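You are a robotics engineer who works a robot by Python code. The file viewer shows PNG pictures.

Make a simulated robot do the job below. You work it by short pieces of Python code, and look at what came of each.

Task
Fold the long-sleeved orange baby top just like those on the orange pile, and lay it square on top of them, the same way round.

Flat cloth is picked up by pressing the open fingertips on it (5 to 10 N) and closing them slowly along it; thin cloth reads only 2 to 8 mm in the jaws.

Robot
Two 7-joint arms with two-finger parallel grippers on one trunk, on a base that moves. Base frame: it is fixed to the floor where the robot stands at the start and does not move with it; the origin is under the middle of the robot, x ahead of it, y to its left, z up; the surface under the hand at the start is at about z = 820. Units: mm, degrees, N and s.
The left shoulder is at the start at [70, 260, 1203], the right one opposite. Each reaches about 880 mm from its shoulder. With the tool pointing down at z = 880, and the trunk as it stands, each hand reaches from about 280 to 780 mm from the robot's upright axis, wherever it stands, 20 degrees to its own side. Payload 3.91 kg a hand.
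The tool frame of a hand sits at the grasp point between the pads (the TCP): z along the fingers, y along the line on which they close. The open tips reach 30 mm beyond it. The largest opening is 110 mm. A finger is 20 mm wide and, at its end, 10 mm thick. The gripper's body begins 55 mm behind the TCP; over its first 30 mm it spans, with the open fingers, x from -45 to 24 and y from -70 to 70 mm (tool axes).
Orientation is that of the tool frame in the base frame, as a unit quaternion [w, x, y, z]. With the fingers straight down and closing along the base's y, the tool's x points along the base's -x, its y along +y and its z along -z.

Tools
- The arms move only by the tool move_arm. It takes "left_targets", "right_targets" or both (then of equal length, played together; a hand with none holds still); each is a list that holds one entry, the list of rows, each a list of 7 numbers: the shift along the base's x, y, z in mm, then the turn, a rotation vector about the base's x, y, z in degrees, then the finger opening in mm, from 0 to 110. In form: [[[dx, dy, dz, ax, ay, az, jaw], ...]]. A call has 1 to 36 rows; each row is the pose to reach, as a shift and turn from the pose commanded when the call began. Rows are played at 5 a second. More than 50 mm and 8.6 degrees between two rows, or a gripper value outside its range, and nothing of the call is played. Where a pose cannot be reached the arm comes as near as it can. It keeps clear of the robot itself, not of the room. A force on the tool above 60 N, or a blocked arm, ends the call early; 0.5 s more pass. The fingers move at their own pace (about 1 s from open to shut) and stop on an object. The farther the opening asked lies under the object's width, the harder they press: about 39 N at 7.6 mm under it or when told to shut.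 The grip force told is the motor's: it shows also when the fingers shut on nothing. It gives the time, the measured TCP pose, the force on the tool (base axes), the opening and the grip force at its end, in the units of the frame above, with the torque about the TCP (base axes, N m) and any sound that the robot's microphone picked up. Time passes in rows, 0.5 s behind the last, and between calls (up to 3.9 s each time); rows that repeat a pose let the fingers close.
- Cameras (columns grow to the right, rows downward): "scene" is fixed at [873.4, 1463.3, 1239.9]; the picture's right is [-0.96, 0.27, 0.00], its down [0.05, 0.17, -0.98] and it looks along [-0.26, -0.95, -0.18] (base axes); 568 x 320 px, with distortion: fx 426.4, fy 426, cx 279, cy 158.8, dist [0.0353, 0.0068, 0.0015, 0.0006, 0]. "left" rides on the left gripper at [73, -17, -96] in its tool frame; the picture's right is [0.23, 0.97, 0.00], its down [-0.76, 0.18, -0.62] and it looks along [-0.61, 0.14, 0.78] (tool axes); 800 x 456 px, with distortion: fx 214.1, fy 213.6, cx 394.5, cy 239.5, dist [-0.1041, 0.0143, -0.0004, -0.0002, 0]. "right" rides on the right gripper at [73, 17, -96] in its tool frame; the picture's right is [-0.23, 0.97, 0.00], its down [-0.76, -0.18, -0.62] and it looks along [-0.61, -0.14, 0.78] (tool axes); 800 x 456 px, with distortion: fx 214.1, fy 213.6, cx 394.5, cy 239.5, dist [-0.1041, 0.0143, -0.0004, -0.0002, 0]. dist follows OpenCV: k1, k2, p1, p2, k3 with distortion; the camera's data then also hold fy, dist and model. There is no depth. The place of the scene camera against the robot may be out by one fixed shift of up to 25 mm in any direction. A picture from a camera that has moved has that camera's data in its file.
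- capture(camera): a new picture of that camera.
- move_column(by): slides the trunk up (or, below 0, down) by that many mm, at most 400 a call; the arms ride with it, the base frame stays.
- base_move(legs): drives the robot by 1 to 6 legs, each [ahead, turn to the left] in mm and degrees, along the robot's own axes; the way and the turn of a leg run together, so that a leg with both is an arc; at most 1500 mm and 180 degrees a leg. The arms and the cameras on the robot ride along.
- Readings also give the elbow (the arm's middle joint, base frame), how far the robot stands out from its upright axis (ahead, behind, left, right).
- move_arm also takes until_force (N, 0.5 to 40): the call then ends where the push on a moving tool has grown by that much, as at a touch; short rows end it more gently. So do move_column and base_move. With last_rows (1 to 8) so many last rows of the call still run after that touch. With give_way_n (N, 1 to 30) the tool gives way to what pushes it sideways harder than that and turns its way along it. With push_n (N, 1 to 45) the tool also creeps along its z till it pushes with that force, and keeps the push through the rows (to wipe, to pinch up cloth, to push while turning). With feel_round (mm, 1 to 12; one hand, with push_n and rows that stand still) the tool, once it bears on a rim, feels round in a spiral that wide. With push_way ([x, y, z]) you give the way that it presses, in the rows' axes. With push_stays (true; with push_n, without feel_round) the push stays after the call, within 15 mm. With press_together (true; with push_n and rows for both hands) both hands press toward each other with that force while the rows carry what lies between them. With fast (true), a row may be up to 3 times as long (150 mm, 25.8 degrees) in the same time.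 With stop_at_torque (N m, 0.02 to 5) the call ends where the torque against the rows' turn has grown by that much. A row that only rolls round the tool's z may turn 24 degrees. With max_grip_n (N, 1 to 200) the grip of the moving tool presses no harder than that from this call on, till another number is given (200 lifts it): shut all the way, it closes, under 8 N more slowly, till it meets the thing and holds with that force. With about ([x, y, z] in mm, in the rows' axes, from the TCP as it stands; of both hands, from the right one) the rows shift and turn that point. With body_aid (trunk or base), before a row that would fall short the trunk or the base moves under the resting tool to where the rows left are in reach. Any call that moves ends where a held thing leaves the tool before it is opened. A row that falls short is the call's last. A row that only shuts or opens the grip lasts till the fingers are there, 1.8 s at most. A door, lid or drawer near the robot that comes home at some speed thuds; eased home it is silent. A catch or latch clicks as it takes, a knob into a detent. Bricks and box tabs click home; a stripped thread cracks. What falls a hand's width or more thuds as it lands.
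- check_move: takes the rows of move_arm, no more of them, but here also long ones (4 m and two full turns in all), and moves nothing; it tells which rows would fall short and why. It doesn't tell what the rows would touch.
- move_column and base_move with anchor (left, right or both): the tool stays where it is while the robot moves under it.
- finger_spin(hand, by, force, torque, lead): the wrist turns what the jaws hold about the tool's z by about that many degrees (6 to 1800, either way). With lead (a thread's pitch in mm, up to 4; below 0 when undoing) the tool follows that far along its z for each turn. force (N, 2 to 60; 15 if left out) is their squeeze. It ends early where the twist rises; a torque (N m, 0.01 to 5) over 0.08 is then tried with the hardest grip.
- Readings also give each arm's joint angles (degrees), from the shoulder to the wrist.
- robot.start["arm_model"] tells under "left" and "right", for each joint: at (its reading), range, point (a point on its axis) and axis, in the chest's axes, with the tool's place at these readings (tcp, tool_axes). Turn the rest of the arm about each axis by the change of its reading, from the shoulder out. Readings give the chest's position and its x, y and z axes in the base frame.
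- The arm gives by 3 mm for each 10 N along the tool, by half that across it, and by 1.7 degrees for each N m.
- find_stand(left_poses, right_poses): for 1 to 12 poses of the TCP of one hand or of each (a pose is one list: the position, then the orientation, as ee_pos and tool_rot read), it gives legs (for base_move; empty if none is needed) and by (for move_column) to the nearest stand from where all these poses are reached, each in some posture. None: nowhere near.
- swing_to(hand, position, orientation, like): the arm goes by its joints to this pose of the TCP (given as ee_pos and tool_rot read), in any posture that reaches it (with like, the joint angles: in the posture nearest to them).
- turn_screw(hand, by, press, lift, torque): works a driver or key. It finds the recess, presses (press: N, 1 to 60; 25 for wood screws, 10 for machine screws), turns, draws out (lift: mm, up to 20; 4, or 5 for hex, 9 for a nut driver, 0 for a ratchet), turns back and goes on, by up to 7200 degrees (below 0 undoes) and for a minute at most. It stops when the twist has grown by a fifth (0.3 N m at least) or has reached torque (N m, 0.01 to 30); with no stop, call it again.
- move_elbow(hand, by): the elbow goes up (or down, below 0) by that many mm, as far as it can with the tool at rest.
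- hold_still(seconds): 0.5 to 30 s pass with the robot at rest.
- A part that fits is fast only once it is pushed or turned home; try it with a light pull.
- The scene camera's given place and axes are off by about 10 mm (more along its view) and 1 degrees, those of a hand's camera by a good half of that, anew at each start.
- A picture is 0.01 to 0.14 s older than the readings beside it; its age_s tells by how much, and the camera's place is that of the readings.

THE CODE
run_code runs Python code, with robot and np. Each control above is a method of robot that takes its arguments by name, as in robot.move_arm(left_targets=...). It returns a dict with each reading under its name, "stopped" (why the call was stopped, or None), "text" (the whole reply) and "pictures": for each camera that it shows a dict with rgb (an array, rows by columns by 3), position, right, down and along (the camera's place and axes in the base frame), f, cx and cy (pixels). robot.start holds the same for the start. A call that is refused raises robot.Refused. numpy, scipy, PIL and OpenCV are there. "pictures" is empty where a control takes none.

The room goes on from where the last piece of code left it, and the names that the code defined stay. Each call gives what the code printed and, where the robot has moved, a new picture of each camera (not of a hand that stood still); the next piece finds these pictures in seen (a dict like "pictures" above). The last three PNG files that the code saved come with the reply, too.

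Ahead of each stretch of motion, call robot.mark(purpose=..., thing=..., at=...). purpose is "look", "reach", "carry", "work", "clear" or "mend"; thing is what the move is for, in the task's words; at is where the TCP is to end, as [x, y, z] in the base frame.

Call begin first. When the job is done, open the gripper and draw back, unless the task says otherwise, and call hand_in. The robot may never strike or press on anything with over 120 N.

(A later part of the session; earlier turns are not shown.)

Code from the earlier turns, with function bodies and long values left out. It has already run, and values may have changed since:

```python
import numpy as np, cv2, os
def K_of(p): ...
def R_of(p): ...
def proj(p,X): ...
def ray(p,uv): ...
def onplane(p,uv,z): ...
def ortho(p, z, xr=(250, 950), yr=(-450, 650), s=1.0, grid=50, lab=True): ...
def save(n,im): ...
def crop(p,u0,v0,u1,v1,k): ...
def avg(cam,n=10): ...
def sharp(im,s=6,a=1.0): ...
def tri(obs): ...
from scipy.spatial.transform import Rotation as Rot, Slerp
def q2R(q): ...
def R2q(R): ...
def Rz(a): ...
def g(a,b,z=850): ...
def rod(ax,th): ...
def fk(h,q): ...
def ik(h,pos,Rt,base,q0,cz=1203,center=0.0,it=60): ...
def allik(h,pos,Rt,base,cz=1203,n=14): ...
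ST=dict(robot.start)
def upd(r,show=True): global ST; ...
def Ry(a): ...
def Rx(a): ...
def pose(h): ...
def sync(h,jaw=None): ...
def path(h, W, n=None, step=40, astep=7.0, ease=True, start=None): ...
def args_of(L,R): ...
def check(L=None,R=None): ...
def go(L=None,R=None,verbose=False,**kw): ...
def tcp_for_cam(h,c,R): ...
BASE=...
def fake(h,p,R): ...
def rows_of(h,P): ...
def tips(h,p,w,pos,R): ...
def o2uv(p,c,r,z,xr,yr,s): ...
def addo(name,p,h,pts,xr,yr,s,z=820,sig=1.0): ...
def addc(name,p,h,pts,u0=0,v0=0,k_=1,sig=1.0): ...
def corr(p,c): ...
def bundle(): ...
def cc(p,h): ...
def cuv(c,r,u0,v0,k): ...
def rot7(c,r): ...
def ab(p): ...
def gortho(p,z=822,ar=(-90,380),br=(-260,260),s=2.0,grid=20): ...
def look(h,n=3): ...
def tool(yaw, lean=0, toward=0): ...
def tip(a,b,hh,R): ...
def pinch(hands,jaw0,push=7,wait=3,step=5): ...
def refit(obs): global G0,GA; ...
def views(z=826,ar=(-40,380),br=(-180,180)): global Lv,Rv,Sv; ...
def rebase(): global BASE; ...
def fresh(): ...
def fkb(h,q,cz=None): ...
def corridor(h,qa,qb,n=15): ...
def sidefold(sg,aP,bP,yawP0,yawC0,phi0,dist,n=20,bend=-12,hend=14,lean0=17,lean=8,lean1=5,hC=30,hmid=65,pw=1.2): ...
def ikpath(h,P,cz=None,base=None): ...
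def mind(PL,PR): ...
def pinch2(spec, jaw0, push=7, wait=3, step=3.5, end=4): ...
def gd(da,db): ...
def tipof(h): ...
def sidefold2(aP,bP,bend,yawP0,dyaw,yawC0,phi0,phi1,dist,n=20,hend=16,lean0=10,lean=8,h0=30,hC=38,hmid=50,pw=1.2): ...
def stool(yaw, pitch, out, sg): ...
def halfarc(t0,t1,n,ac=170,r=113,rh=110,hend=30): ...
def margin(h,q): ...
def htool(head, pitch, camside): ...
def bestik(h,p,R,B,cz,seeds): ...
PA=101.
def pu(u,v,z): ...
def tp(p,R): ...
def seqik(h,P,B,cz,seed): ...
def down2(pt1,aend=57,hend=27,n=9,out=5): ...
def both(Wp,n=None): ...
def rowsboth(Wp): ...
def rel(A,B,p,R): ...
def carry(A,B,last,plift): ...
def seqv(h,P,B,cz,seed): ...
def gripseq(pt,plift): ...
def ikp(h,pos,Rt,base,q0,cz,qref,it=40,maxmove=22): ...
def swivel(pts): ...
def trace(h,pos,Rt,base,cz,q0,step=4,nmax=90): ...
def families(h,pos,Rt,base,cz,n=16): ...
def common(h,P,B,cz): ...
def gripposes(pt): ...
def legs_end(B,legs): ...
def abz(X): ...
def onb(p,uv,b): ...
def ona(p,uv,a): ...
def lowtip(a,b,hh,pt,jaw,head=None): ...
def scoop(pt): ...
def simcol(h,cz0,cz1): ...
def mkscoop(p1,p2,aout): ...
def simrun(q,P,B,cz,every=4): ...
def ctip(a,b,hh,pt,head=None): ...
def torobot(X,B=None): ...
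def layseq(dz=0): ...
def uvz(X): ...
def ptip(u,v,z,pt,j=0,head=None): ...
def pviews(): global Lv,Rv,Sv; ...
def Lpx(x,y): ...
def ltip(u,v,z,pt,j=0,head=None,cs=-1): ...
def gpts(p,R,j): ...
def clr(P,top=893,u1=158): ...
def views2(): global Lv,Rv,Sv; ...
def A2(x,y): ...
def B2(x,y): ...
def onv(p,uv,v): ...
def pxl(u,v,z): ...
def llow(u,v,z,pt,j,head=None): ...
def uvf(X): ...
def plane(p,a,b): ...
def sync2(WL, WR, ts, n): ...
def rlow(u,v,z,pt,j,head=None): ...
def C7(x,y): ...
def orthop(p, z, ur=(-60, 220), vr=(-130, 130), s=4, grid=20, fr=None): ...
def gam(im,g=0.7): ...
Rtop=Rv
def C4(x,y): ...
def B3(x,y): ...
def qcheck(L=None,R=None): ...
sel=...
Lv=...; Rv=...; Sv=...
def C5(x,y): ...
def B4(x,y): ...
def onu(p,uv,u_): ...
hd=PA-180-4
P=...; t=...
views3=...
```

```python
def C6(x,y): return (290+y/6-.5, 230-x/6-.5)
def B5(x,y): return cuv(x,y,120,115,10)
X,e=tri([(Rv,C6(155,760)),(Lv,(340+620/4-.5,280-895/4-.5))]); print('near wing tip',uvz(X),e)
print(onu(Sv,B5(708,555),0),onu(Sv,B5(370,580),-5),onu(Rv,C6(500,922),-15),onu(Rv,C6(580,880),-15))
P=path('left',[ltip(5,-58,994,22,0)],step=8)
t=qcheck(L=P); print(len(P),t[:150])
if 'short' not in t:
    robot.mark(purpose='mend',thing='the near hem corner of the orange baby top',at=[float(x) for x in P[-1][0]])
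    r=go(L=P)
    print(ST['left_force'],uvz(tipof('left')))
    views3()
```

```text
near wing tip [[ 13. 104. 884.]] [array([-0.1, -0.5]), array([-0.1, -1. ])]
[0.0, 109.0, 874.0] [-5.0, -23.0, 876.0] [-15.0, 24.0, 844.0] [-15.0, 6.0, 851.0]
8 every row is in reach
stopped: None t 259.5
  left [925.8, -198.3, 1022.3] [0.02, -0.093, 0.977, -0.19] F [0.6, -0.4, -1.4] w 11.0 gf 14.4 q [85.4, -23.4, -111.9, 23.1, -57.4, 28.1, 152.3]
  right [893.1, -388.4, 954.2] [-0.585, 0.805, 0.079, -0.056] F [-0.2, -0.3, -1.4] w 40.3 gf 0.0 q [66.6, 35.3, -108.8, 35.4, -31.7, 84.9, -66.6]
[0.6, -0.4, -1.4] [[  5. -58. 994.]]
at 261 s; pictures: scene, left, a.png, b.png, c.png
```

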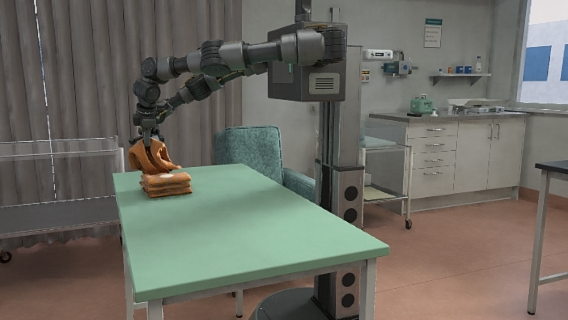

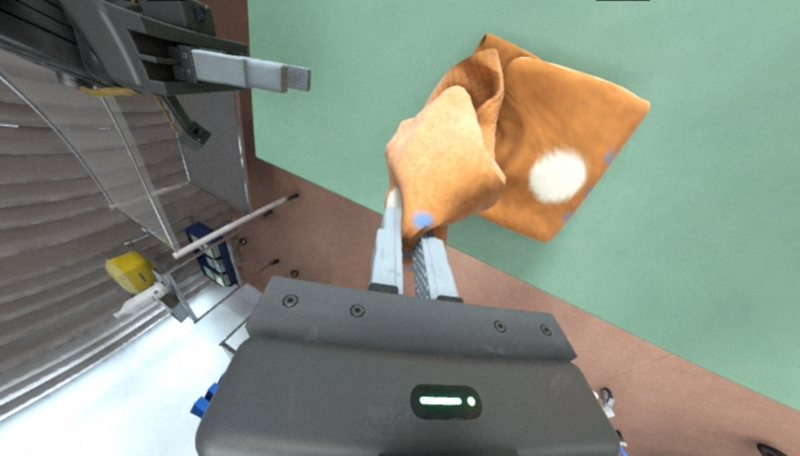

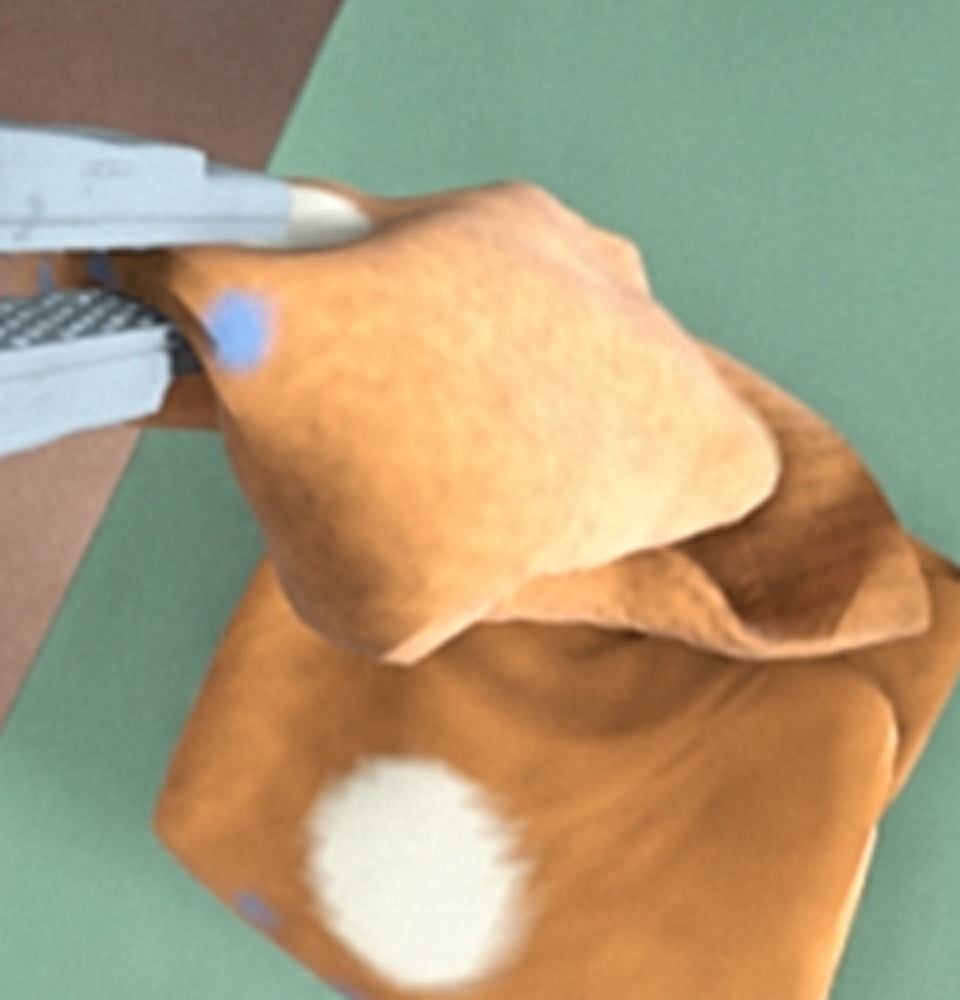

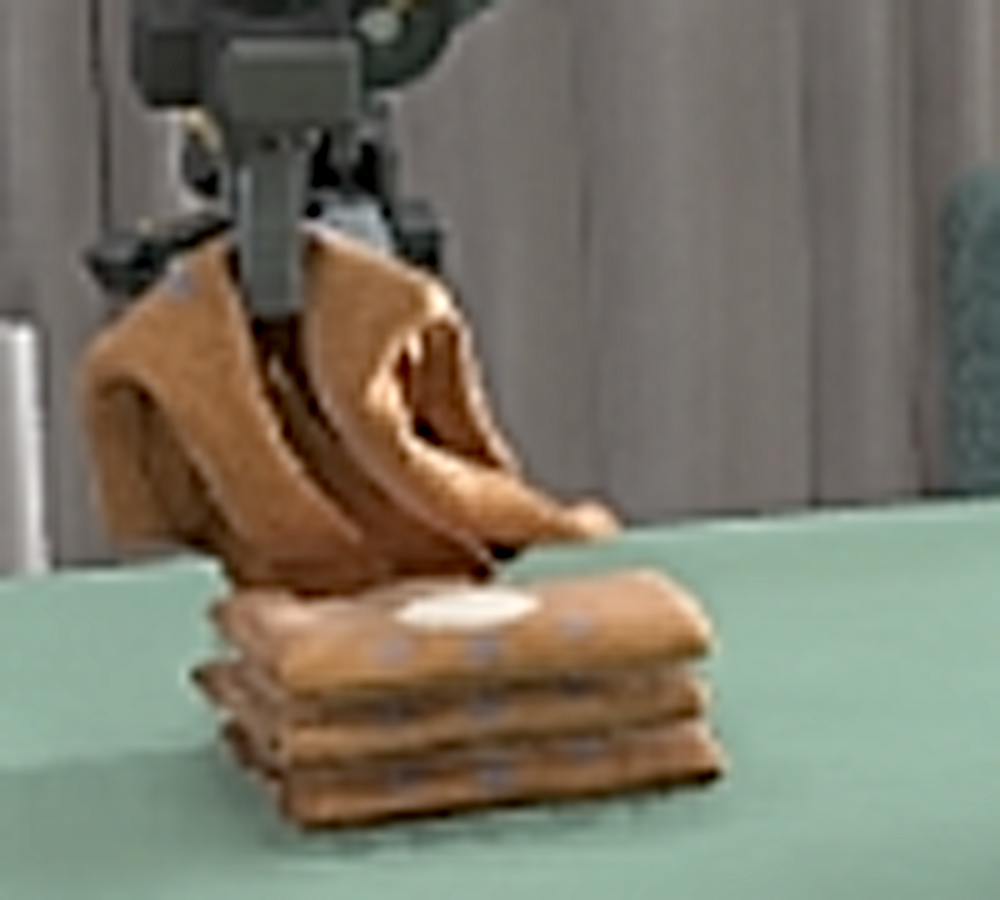

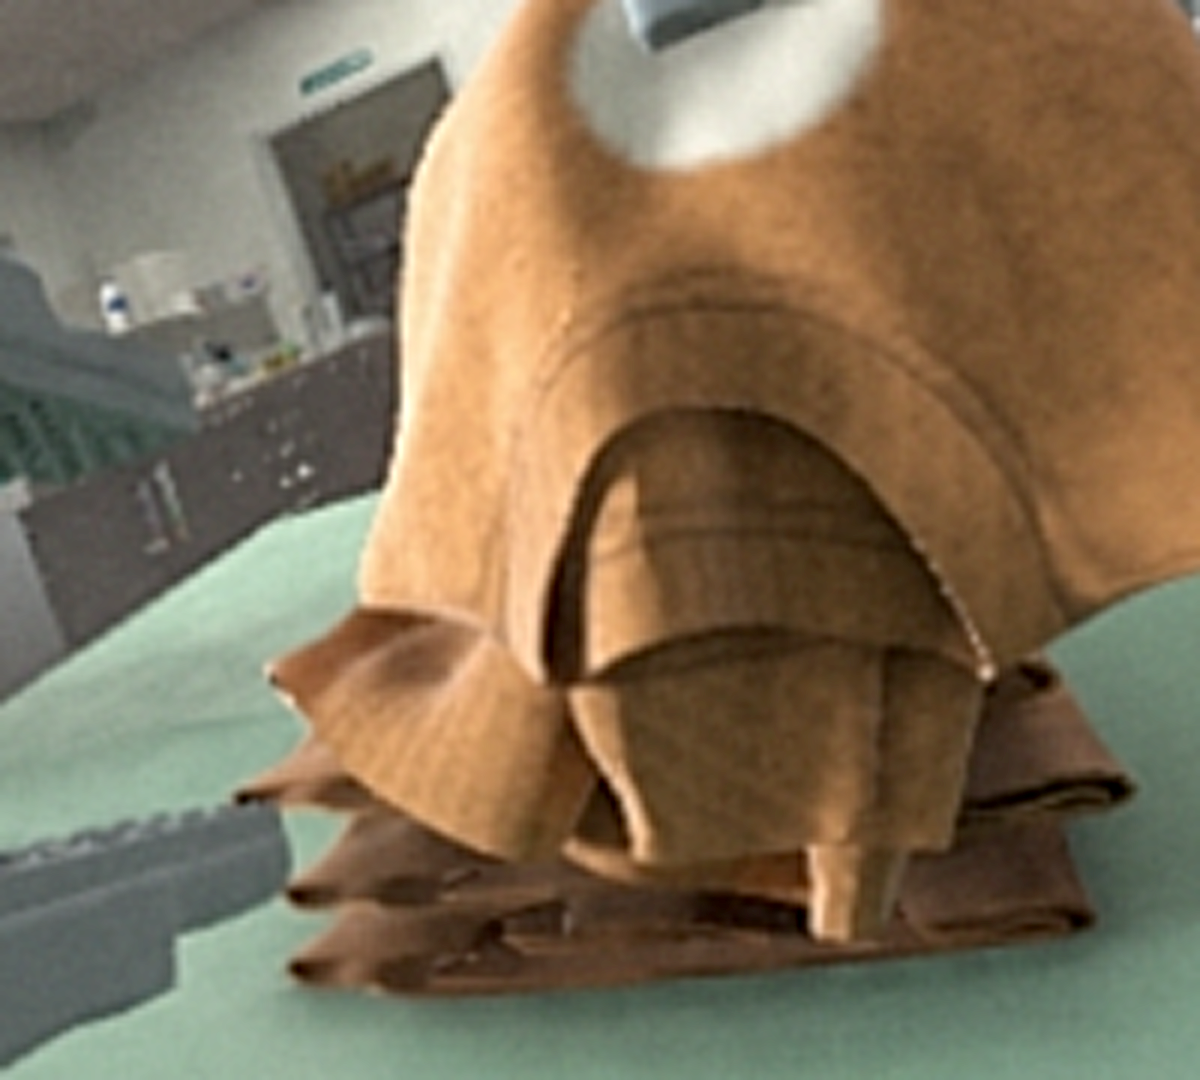

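```python
P=path('left',[ltip(48,-34,990,27,0),ltip(90,-8,962,40,0)],step=11)
t=qcheck(L=P); print(len(P),t[:150],clr([(p,R,12) for p,R,j in P]))
if 'short' not in t:
    robot.mark(purpose='carry',thing='the folded orange baby top',at=[float(x) for x in P[-1][0]])
    r=go(L=P)
    print(ST['left_force'],uvz(tipof('left')))
    views3()
```

```text
15 every row is in reach [(95, 169), (95, 169), (94, 168), (94, 168), (92, 166), (91, 165), (90, 164), (87, 161), (84, 158), (79, 153), (74, 148), (68, 142), (63, 137), (60, 134), (59, 133)]
stopped: None t 263.9
  left [859.3, -116.1, 985.9] [0.032, -0.09, 0.936, -0.34] F [1.4, -0.5, -0.8] w 11.0 gf 14.3 q [72.4, 13.2, -90.0, 77.3, -45.6, 1.1, 153.5]
  right [893.1, -388.3, 954.2] [-0.584, 0.806, 0.079, -0.056] F [-0.2, 0.0, -1.1] w 40.3 gf 0.1 q [66.6, 35.4, -108.8, 35.5, -31.8, 84.8, -66.6]
[1.4, -0.5, -0.8] [[ 90.  -8. 963.]]
at 264 s; pictures: scene, left, a.png, b.png, c.png
```

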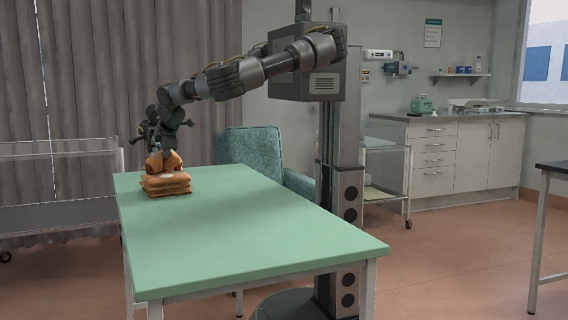

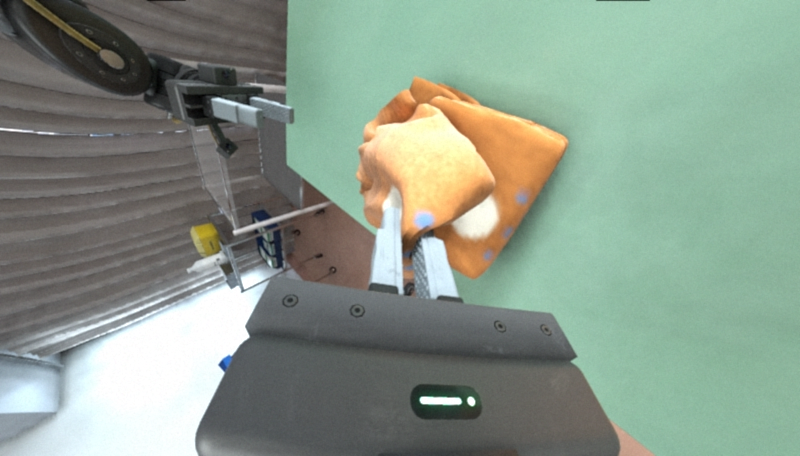

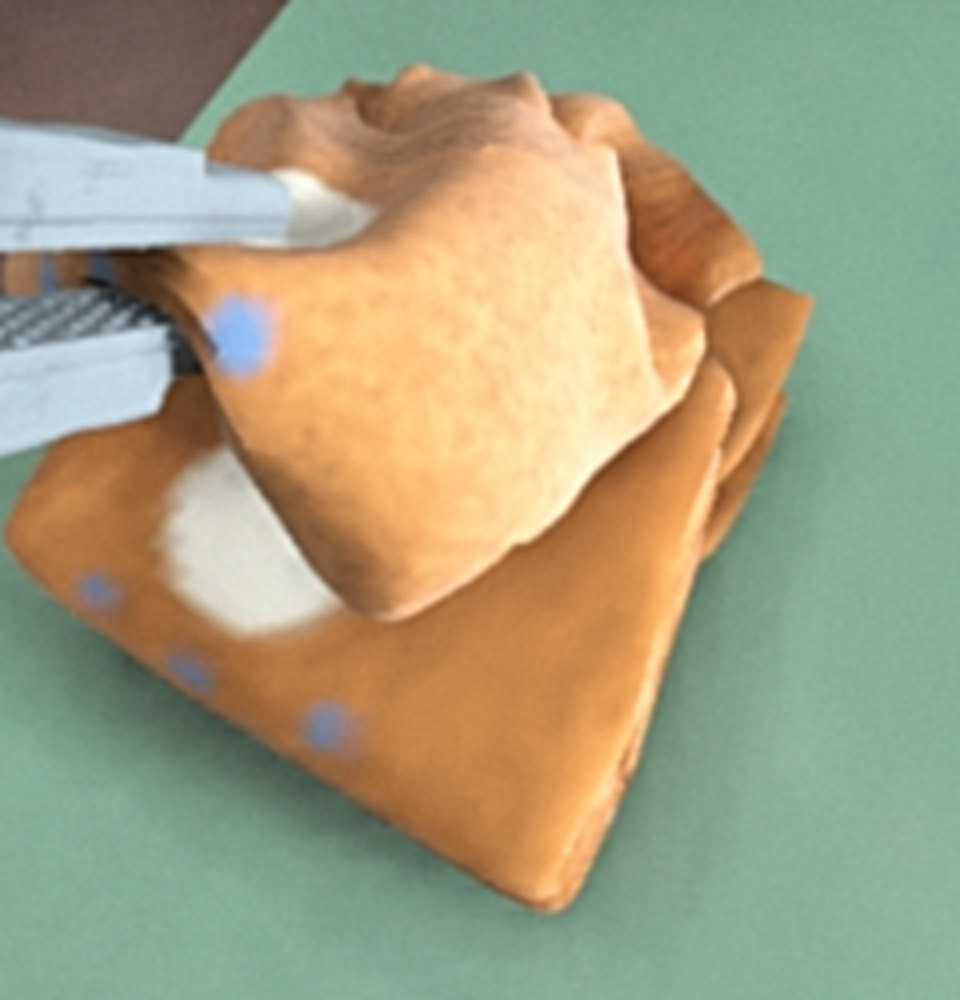

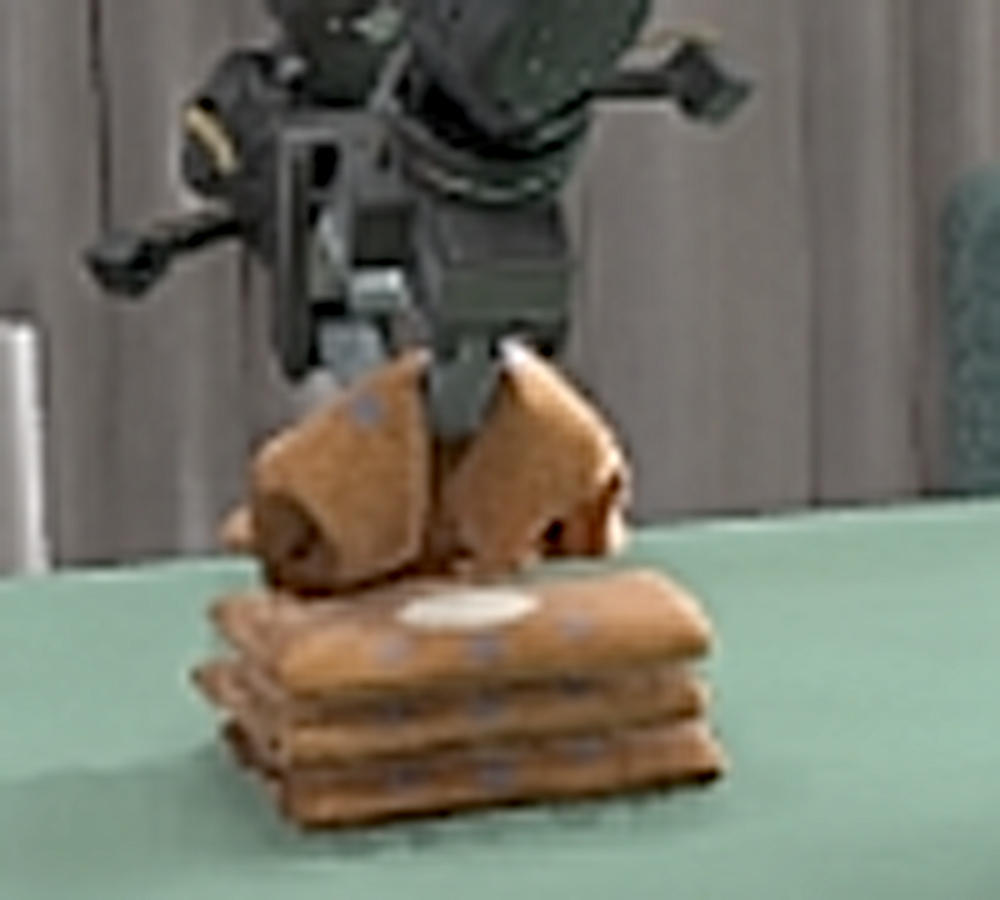

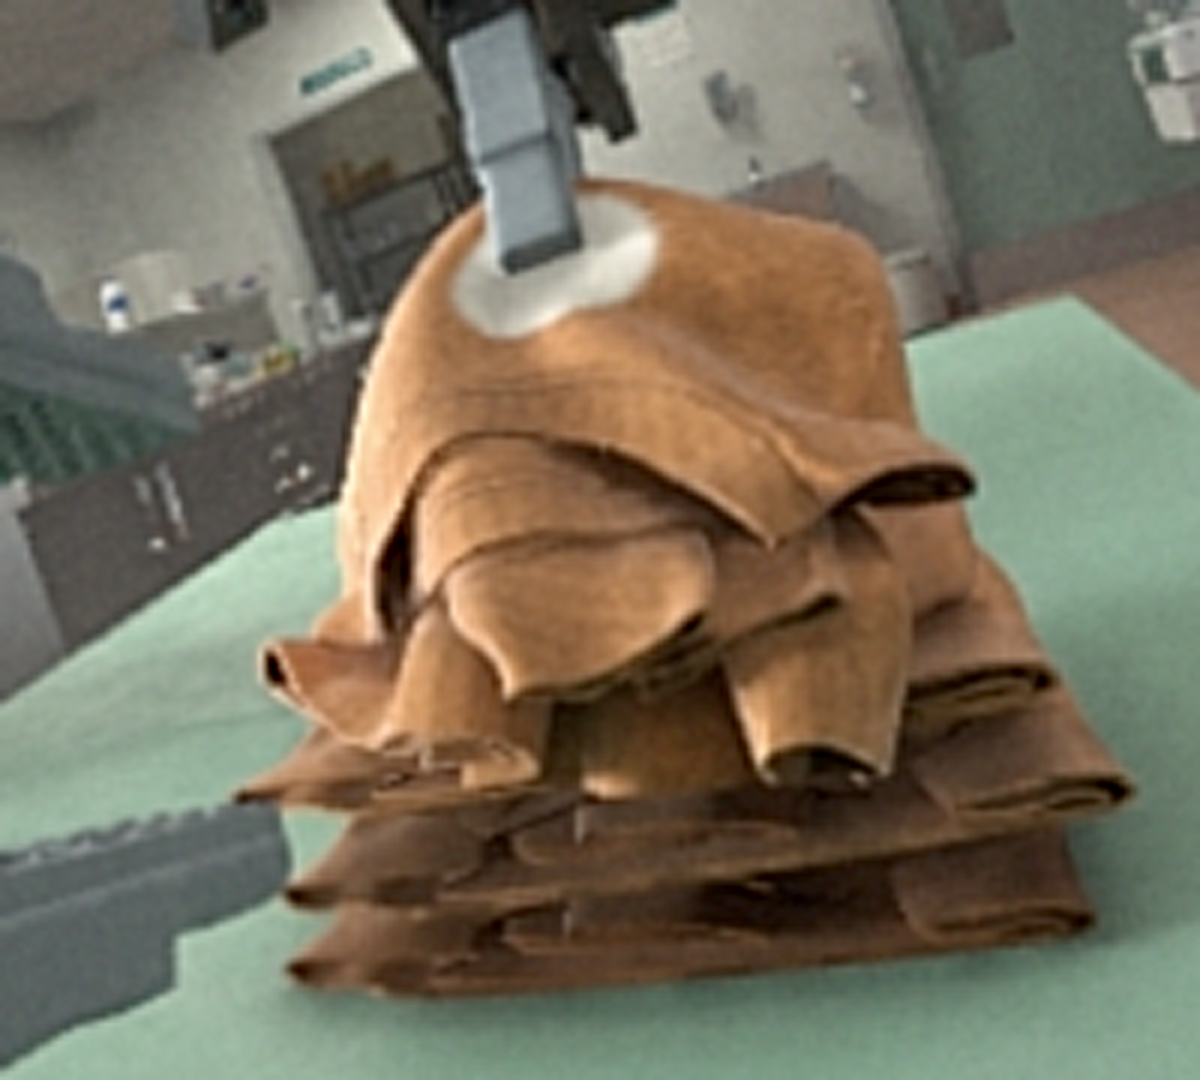

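```python
P=path('left',[ltip(108,-6,946,48,0),ltip(124,-4,925,56,0),ltip(120,-4,913,60,0),ltip(106,-4,912,62,0)],step=8,astep=4)
t=qcheck(L=P); print(len(P),t[:150],clr([(p,R,12) for p,R,j in P]))
if 'short' not in t:
    robot.mark(purpose='carry',thing='the folded orange baby top',at=[float(x) for x in P[-1][0]])
    r=go(L=P)
    print(ST['left_force'],uvz(tipof('left')))
    views3()
```

```text
15 every row is in reach [(58, 132), (56, 130), (52, 126), (48, 122), (43, 117), (38, 112), (33, 107), (28, 102), (23, 97), (16, 90), (9, 81), (6, 75), (5, 72), (5, 71), (5, 71)]
stopped: None t 267.8
  left [850.3, -94.2, 926.5] [0.048, -0.081, 0.854, -0.512] F [1.1, 0.6, -0.2] w 11.0 gf 14.8 q [56.3, 19.9, -85.3, 71.5, -26.1, 16.1, 136.1]
  right [893.0, -388.2, 954.3] [-0.584, 0.806, 0.079, -0.056] F [-0.1, 0.0, -0.6] w 40.3 gf 0.2 q [66.6, 35.4, -108.8, 35.5, -31.8, 84.8, -66.6]
[1.1, 0.6, -0.2] [[106.  -4. 912.]]
at 268 s; pictures: scene, left, a.png, b.png, c.png
```

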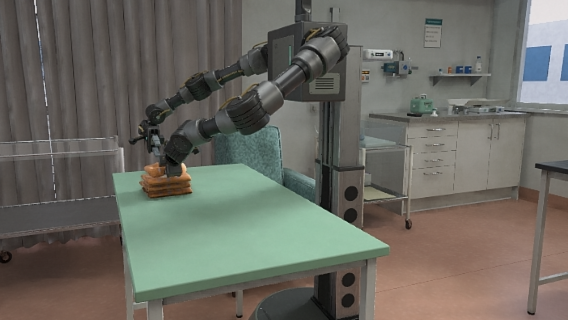

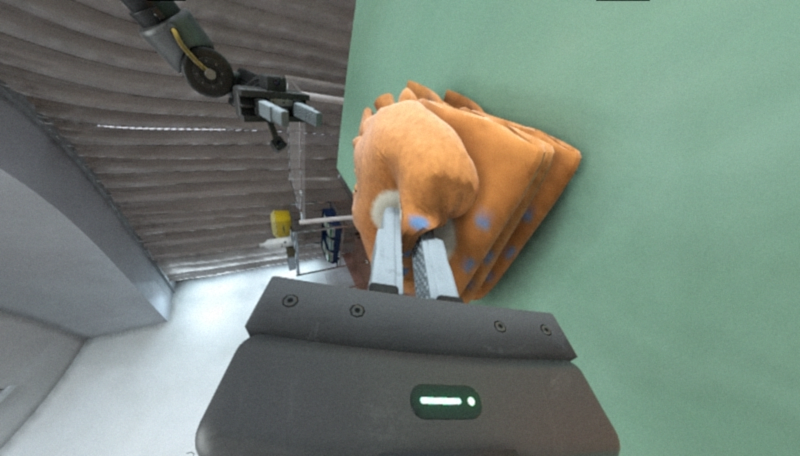

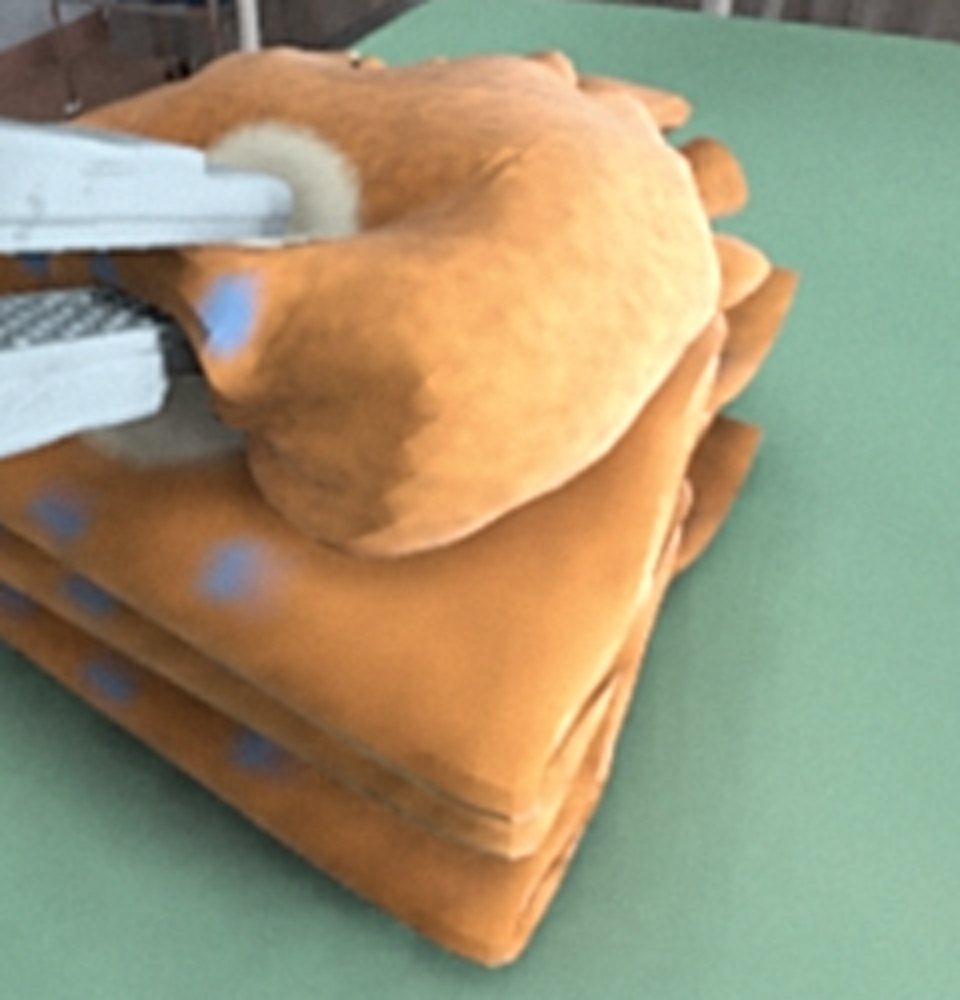

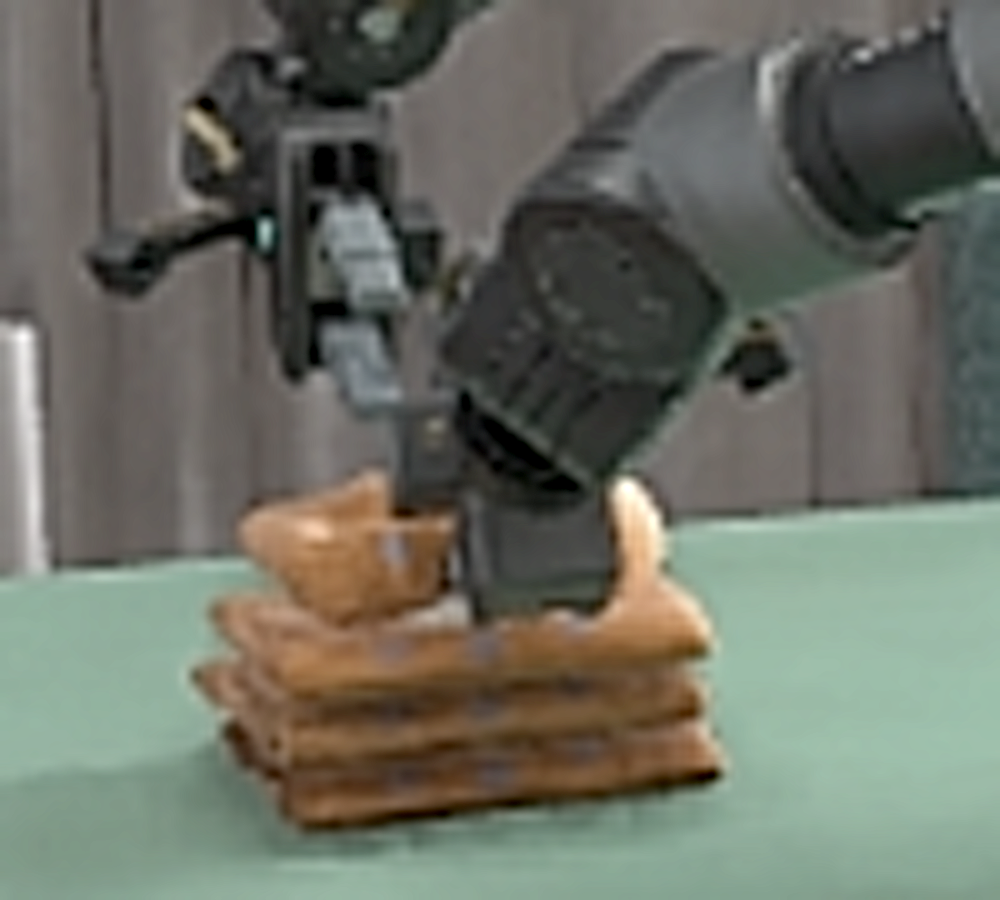

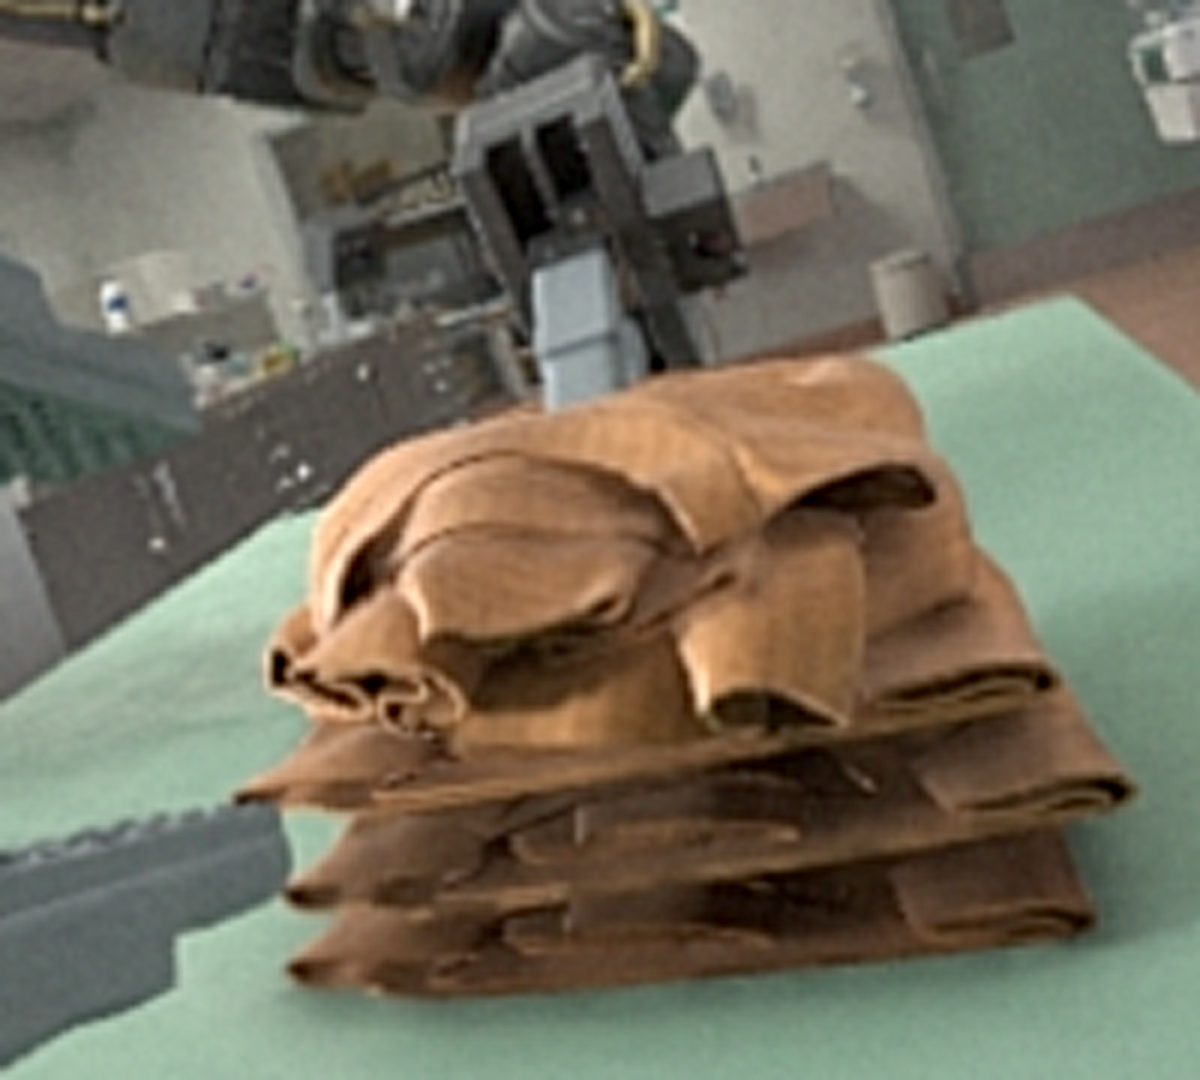

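```python
Lv=look('left',6); Rv=look('right',8); Sv=look('scene',10)
def A6(x,y): return (340+y/4-.5,280-x/4-.5)
for nm,a,b in (('near corner top',(715,142),(275,648)),('near corner bottom',(742,205),(275,688)),('pleat?',(688,112),(400,690)),('cuff tip',(560,58),(425,640))):
    X,e=tri([(Lv,A6(*a)),(Rv,C6(*b))]); print(nm,uvz(X),e)
for u_ in (-10,-20,-30): print(u_,'far corner',onu(Rv,C6(848,720),u_),'far flap inner',onu(Rv,C6(700,715),u_),'near corner',onu(Rv,C6(270,680),u_),'pleat',onu(Rv,C6(460,700),u_))
X,e=tri([(Rv,C6(935,490)),(Sv,B5(243,528))]); print('far shoulder',uvz(X),e)
save('c.png',gam(cv2.rotate(sharp(crop(Rv,355,70,430,195,11),10,0.8),cv2.ROTATE_90_CLOCKWISE),0.8))
```

```text
near corner top [[  9.  62. 906.]] [array([-0.3, -0.8]), array([ 0.1, -0.5])]
near corner bottom [[ 16.  69. 895.]] [array([0.1, 0.3]), array([-0. ,  0.2])]
pleat? [[-11.  42. 899.]] [array([ 2.5, 12. ]), array([-0.2,  9.2])]
cuff tip [[-23.  18. 908.]] [array([-0. , -0.4]), array([-0.1, -0.4])]
-10 far corner [-10.0, -47.0, 873.0] far flap inner [-10.0, -23.0, 879.0] near corner [-10.0, 57.0, 904.0] pleat [-10.0, 19.0, 891.0]
-20 far corner [-20.0, -47.0, 877.0] far flap inner [-20.0, -25.0, 883.0] near corner [-20.0, 53.0, 907.0] pleat [-20.0, 16.0, 895.0]
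-30 far corner [-30.0, -48.0, 881.0] far flap inner [-30.0, -26.0, 887.0] near corner [-30.0, 48.0, 909.0] pleat [-30.0, 13.0, 898.0]
far shoulder [[ 14. -71. 905.]] [array([-0., -1.]), array([ 0.2, -0.1])]
at 268 s; pictures: c.png
```

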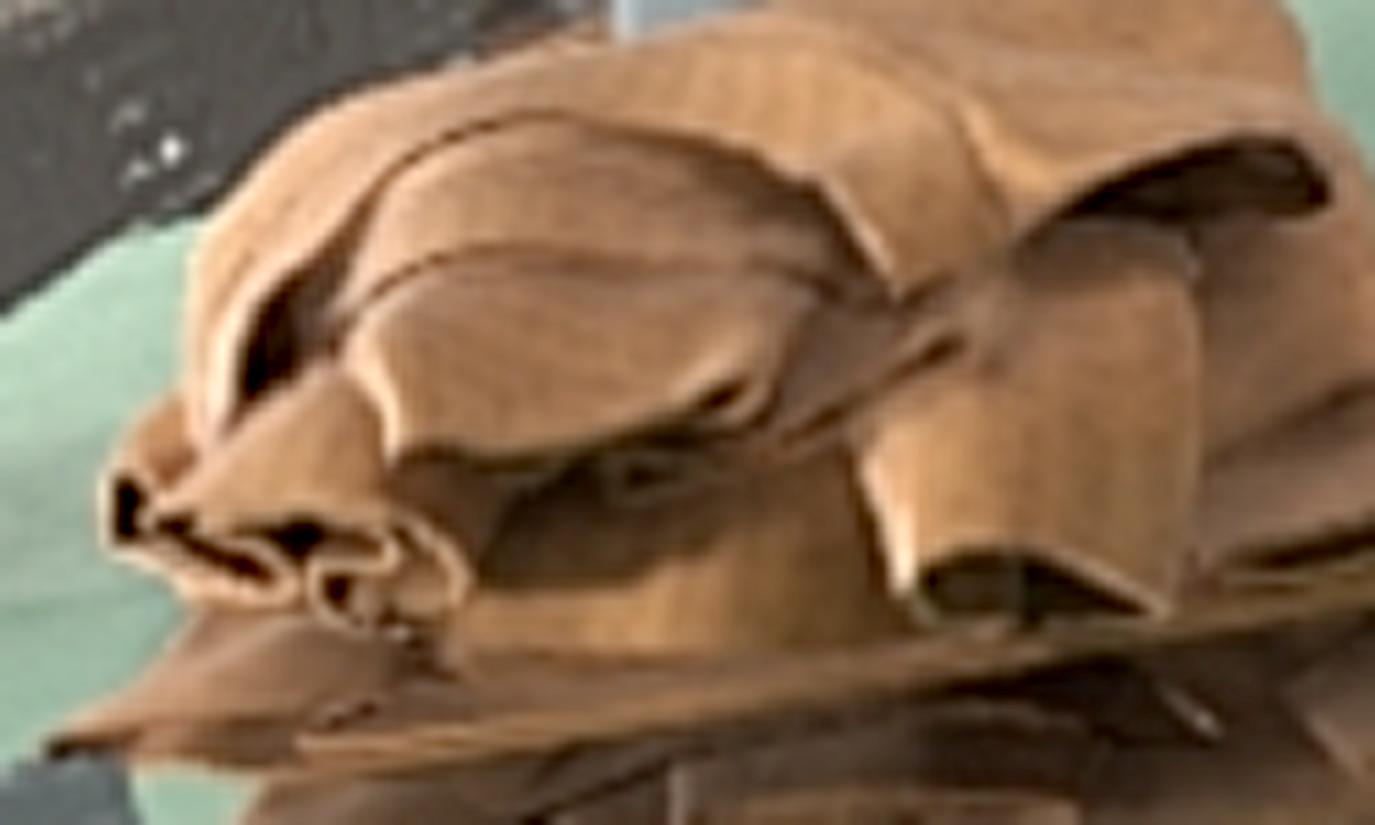

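```python
print('table corners',onplane(Sv,[(388,247),(133,293),(113,174),(245,164)],819).round())
save('a.png',crop(Sv,190,100,400,260,5))
save('b.png',Rtop['rgb'])
UH=pu(1,0,0)-pu(0,0,0); VH=pu(0,1,0)-pu(0,0,0)
def nose_up(a): return Rot.from_rotvec(-VH*np.radians(a))
def rnear(u,v,z,head,pt,j,a=0):
    R=nose_up(a)*htool(head,pt,-1); return (tp(pu(u,v,z),R),R,j)
def lroll(u,v,z,pt,roll,j=0):
    R=Rot.from_rotvec(UH*np.radians(roll))*htool(PA-180,pt,-1); return (tp(pu(u,v,z),R),R,j)
for hd_,pt_ in ((11,82),(25,82),(35,82),(25,70),(35,70),(45,75)):
    W=[rnear(-80,115,965,(101+hd_)/2+8,76,55),rnear(110,135,945,hd_,pt_,70)]
    Pr=path('right',W,step=32,astep=7)
    Pl=path('left',[lroll(106,-4,955,78,28)],n=len(Pr))
    ext=path('right',[rnear(115,40,945,hd_,pt_,70)],start=Pr[-1],step=40)
    q=np.array(ST['right_joint angles'],float); els=[]
    for p,R,j in Pr+ext:
        q,e,el=ik('right',p,R,BASE,q,ST['chest position'][2]); els.append(np.round(el))
    print(hd_,pt_,len(Pr),np.round(q),e,els[len(Pr)//2],els[len(Pr)-1],qcheck(L=Pl+[Pl[-1]]*len(ext),R=Pr+ext)[:200])
```

```text
table corners [[ 333.  558.  819.]
 [ 938.  634.  819.]
 [1083. -511.  819.]
 [ 477. -579.  819.]]
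11 82 18 [ -3   2 -48 102  44 -13 -97] 0.0 [ 432 -683 1130] [ 303 -395  974] every row is in reach
25 82 15 [  2  15 -53 106  33 -18 -84] 0.0 [ 460 -692 1152] [ 347 -477  981] every row is in reach
35 82 15 [  5  22 -52 106  21 -16 -74] 0.0 [ 470 -691 1155] [ 373 -522  995] every row is in reach
25 70 15 [  3  14 -50 112  31 -37 -87] 0.0 [ 461 -694 1156] [ 344 -458  977] every row is in reach
35 70 15 [  9  24 -53 113  17 -36 -71] 0.0 [ 474 -694 1161] [ 386 -518  993] every row is in reach
45 75 15 [ 13  30 -55 109   8 -22 -61] 0.0 [ 489 -691 1164] [ 424 -565 1019] every row is in reach
at 268 s; pictures: scene, a.png, b.png
```

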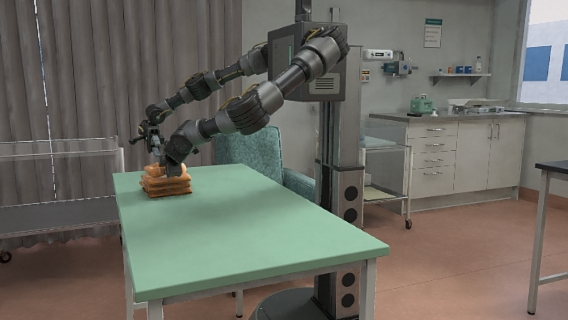

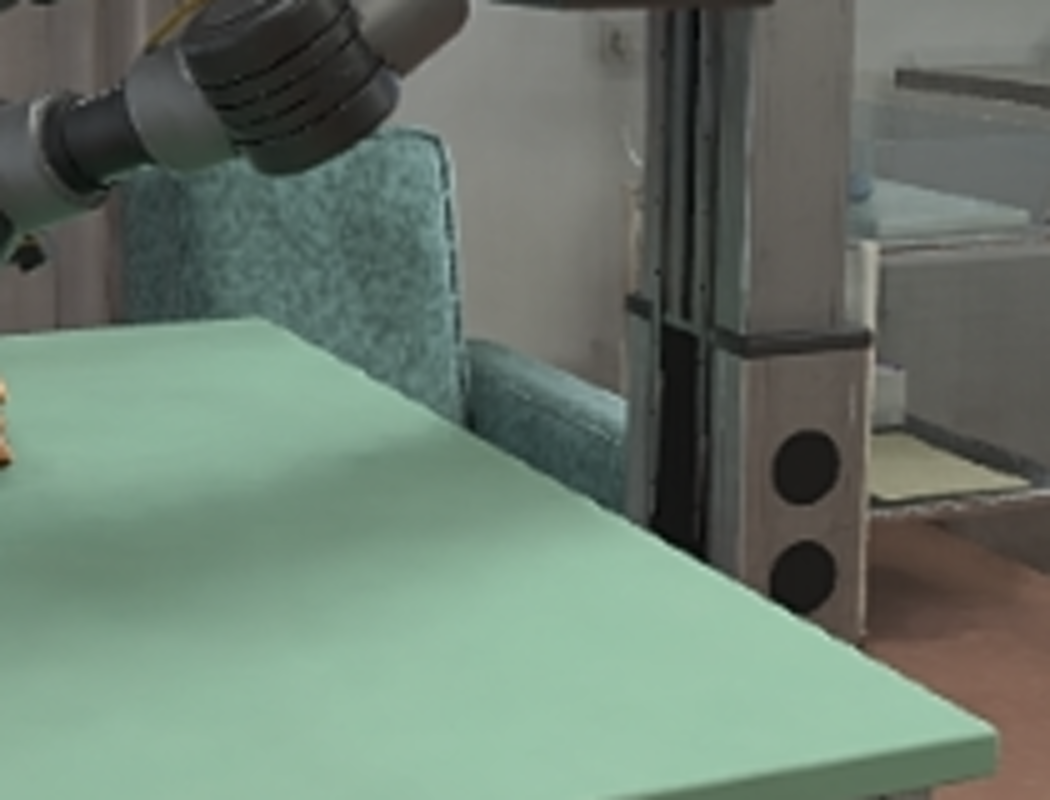

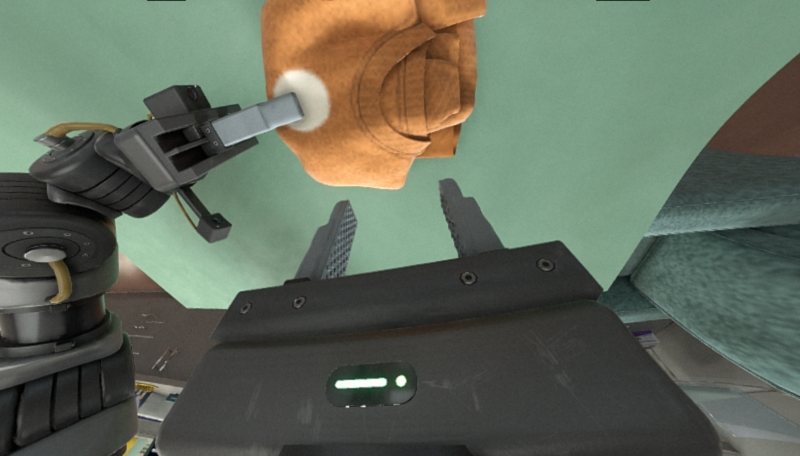

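```python
HD,PT=25,78
W=[rnear(-80,115,965,(101+HD)/2+8,76,55),rnear(105,135,945,HD,PT,70)]
Pr=path('right',W,step=32,astep=7)
Pl=path('left',[lroll(106,-4,953,76,25)],n=len(Pr))
def pair(un,zn,a,vl=-62,vr=48,dv=0):
    # nose point (un,zn); clamp plane tilted nose-up by a degrees
    e=np.array([np.cos(np.radians(a)),np.sin(np.radians(a))])
    l=np.array([un,zn])-25*e; r_=np.array([un,zn])-14*e
    return ltip(l[0],vl+dv,l[1],90-a,0), rnear(r_[0],vr+dv,r_[1],HD,PT,0,a)
st=[(Pl[-1],rnear(115,40,945,HD,PT,70))]+[pair(*x) for x in ((130,955,14),(100,1020,40),(45,1075,60),(20,1040,60),(90,995,40),(140,940,22),(157,917,12))]
eL=[];eR=[];a_,b_=Pl[-1],Pr[-1]
for l,r_ in st:
    eL+=path('left',[l],n=2,ease=False,start=a_); eR+=path('right',[r_],n=2,ease=False,start=b_); a_,b_=l,r_
print(len(Pr),len(eL)); t=qcheck(L=Pl+eL,R=Pr+eR); print(t)
print(clr(Pr),[int(np.linalg.norm(gpts(*a)[:,None]-gpts(*b)[None],axis=2).min()) for a,b in zip(Pl+eL,Pr+eR)])
```

```text
15 16
every row is in reach
[(144, 87), (139, 89), (132, 93), (121, 96), (110, 98), (102, 99), (95, 98), (86, 97), (76, 95), (68, 93), (68, 89), (66, 84), (63, 80), (60, 76), (59, 75)] [232, 229, 225, 221, 218, 213, 207, 198, 186, 172, 158, 143, 130, 123, 120, 75, 32, 62, 92, 91, 92, 91, 92, 92, 92, 91, 92, 91, 92, 91, 92]
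at 268 s; pictures: scene
```

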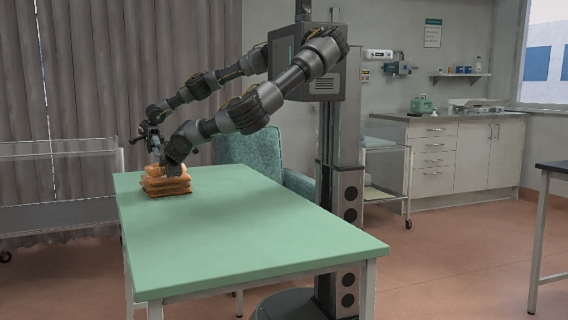

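```python
robot.mark(purpose='mend',thing='the near fold corner of the orange baby top',at=[float(x) for x in Pr[-1][0]])
r=go(L=Pl,R=Pr)
print(ST['left_force'],uvz(tipof('left')),uvz(tipof('right')),ST['right_elbow'])
def views4():
    global Lv,Sv,Rv
    Lv=look('left'); Sv=look('scene',8); Rv=look('right')
    save('a.png',cv2.rotate(sharp(crop(Lv,290,0,590,280,4),5,0.6),cv2.ROTATE_90_CLOCKWISE))
    save('b.png',gam(sharp(crop(Sv,120,115,220,205,10),9,0.8),0.8))
    save('c.png',gam(cv2.rotate(sharp(crop(Rv,290,0,590,280,4),5,0.6),cv2.ROTATE_90_CLOCKWISE),0.85))
views4()
```

```text
stopped: None t 271.9
  left [853.4, -91.6, 959.4] [-0.112, -0.204, 0.755, -0.613] F [1.4, -0.1, -1.1] w 11.0 gf 13.7 q [52.2, 18.4, -75.2, 63.1, -31.1, 34.7, 151.1]
  right [693.0, -161.0, 951.1] [-0.529, 0.656, -0.417, 0.339] F [0.0, -0.4, -0.9] w 70.2 gf 0.1 q [-7.4, 20.9, -59.5, 118.8, 42.9, -20.0, -92.2]
[1.4, -0.1, -1.1] [[105.  -4. 953.]] [[104. 135. 945.]] [363.0, -487.0, 983.0]
at 272 s; pictures: scene, right, left, a.png, b.png, c.png
```

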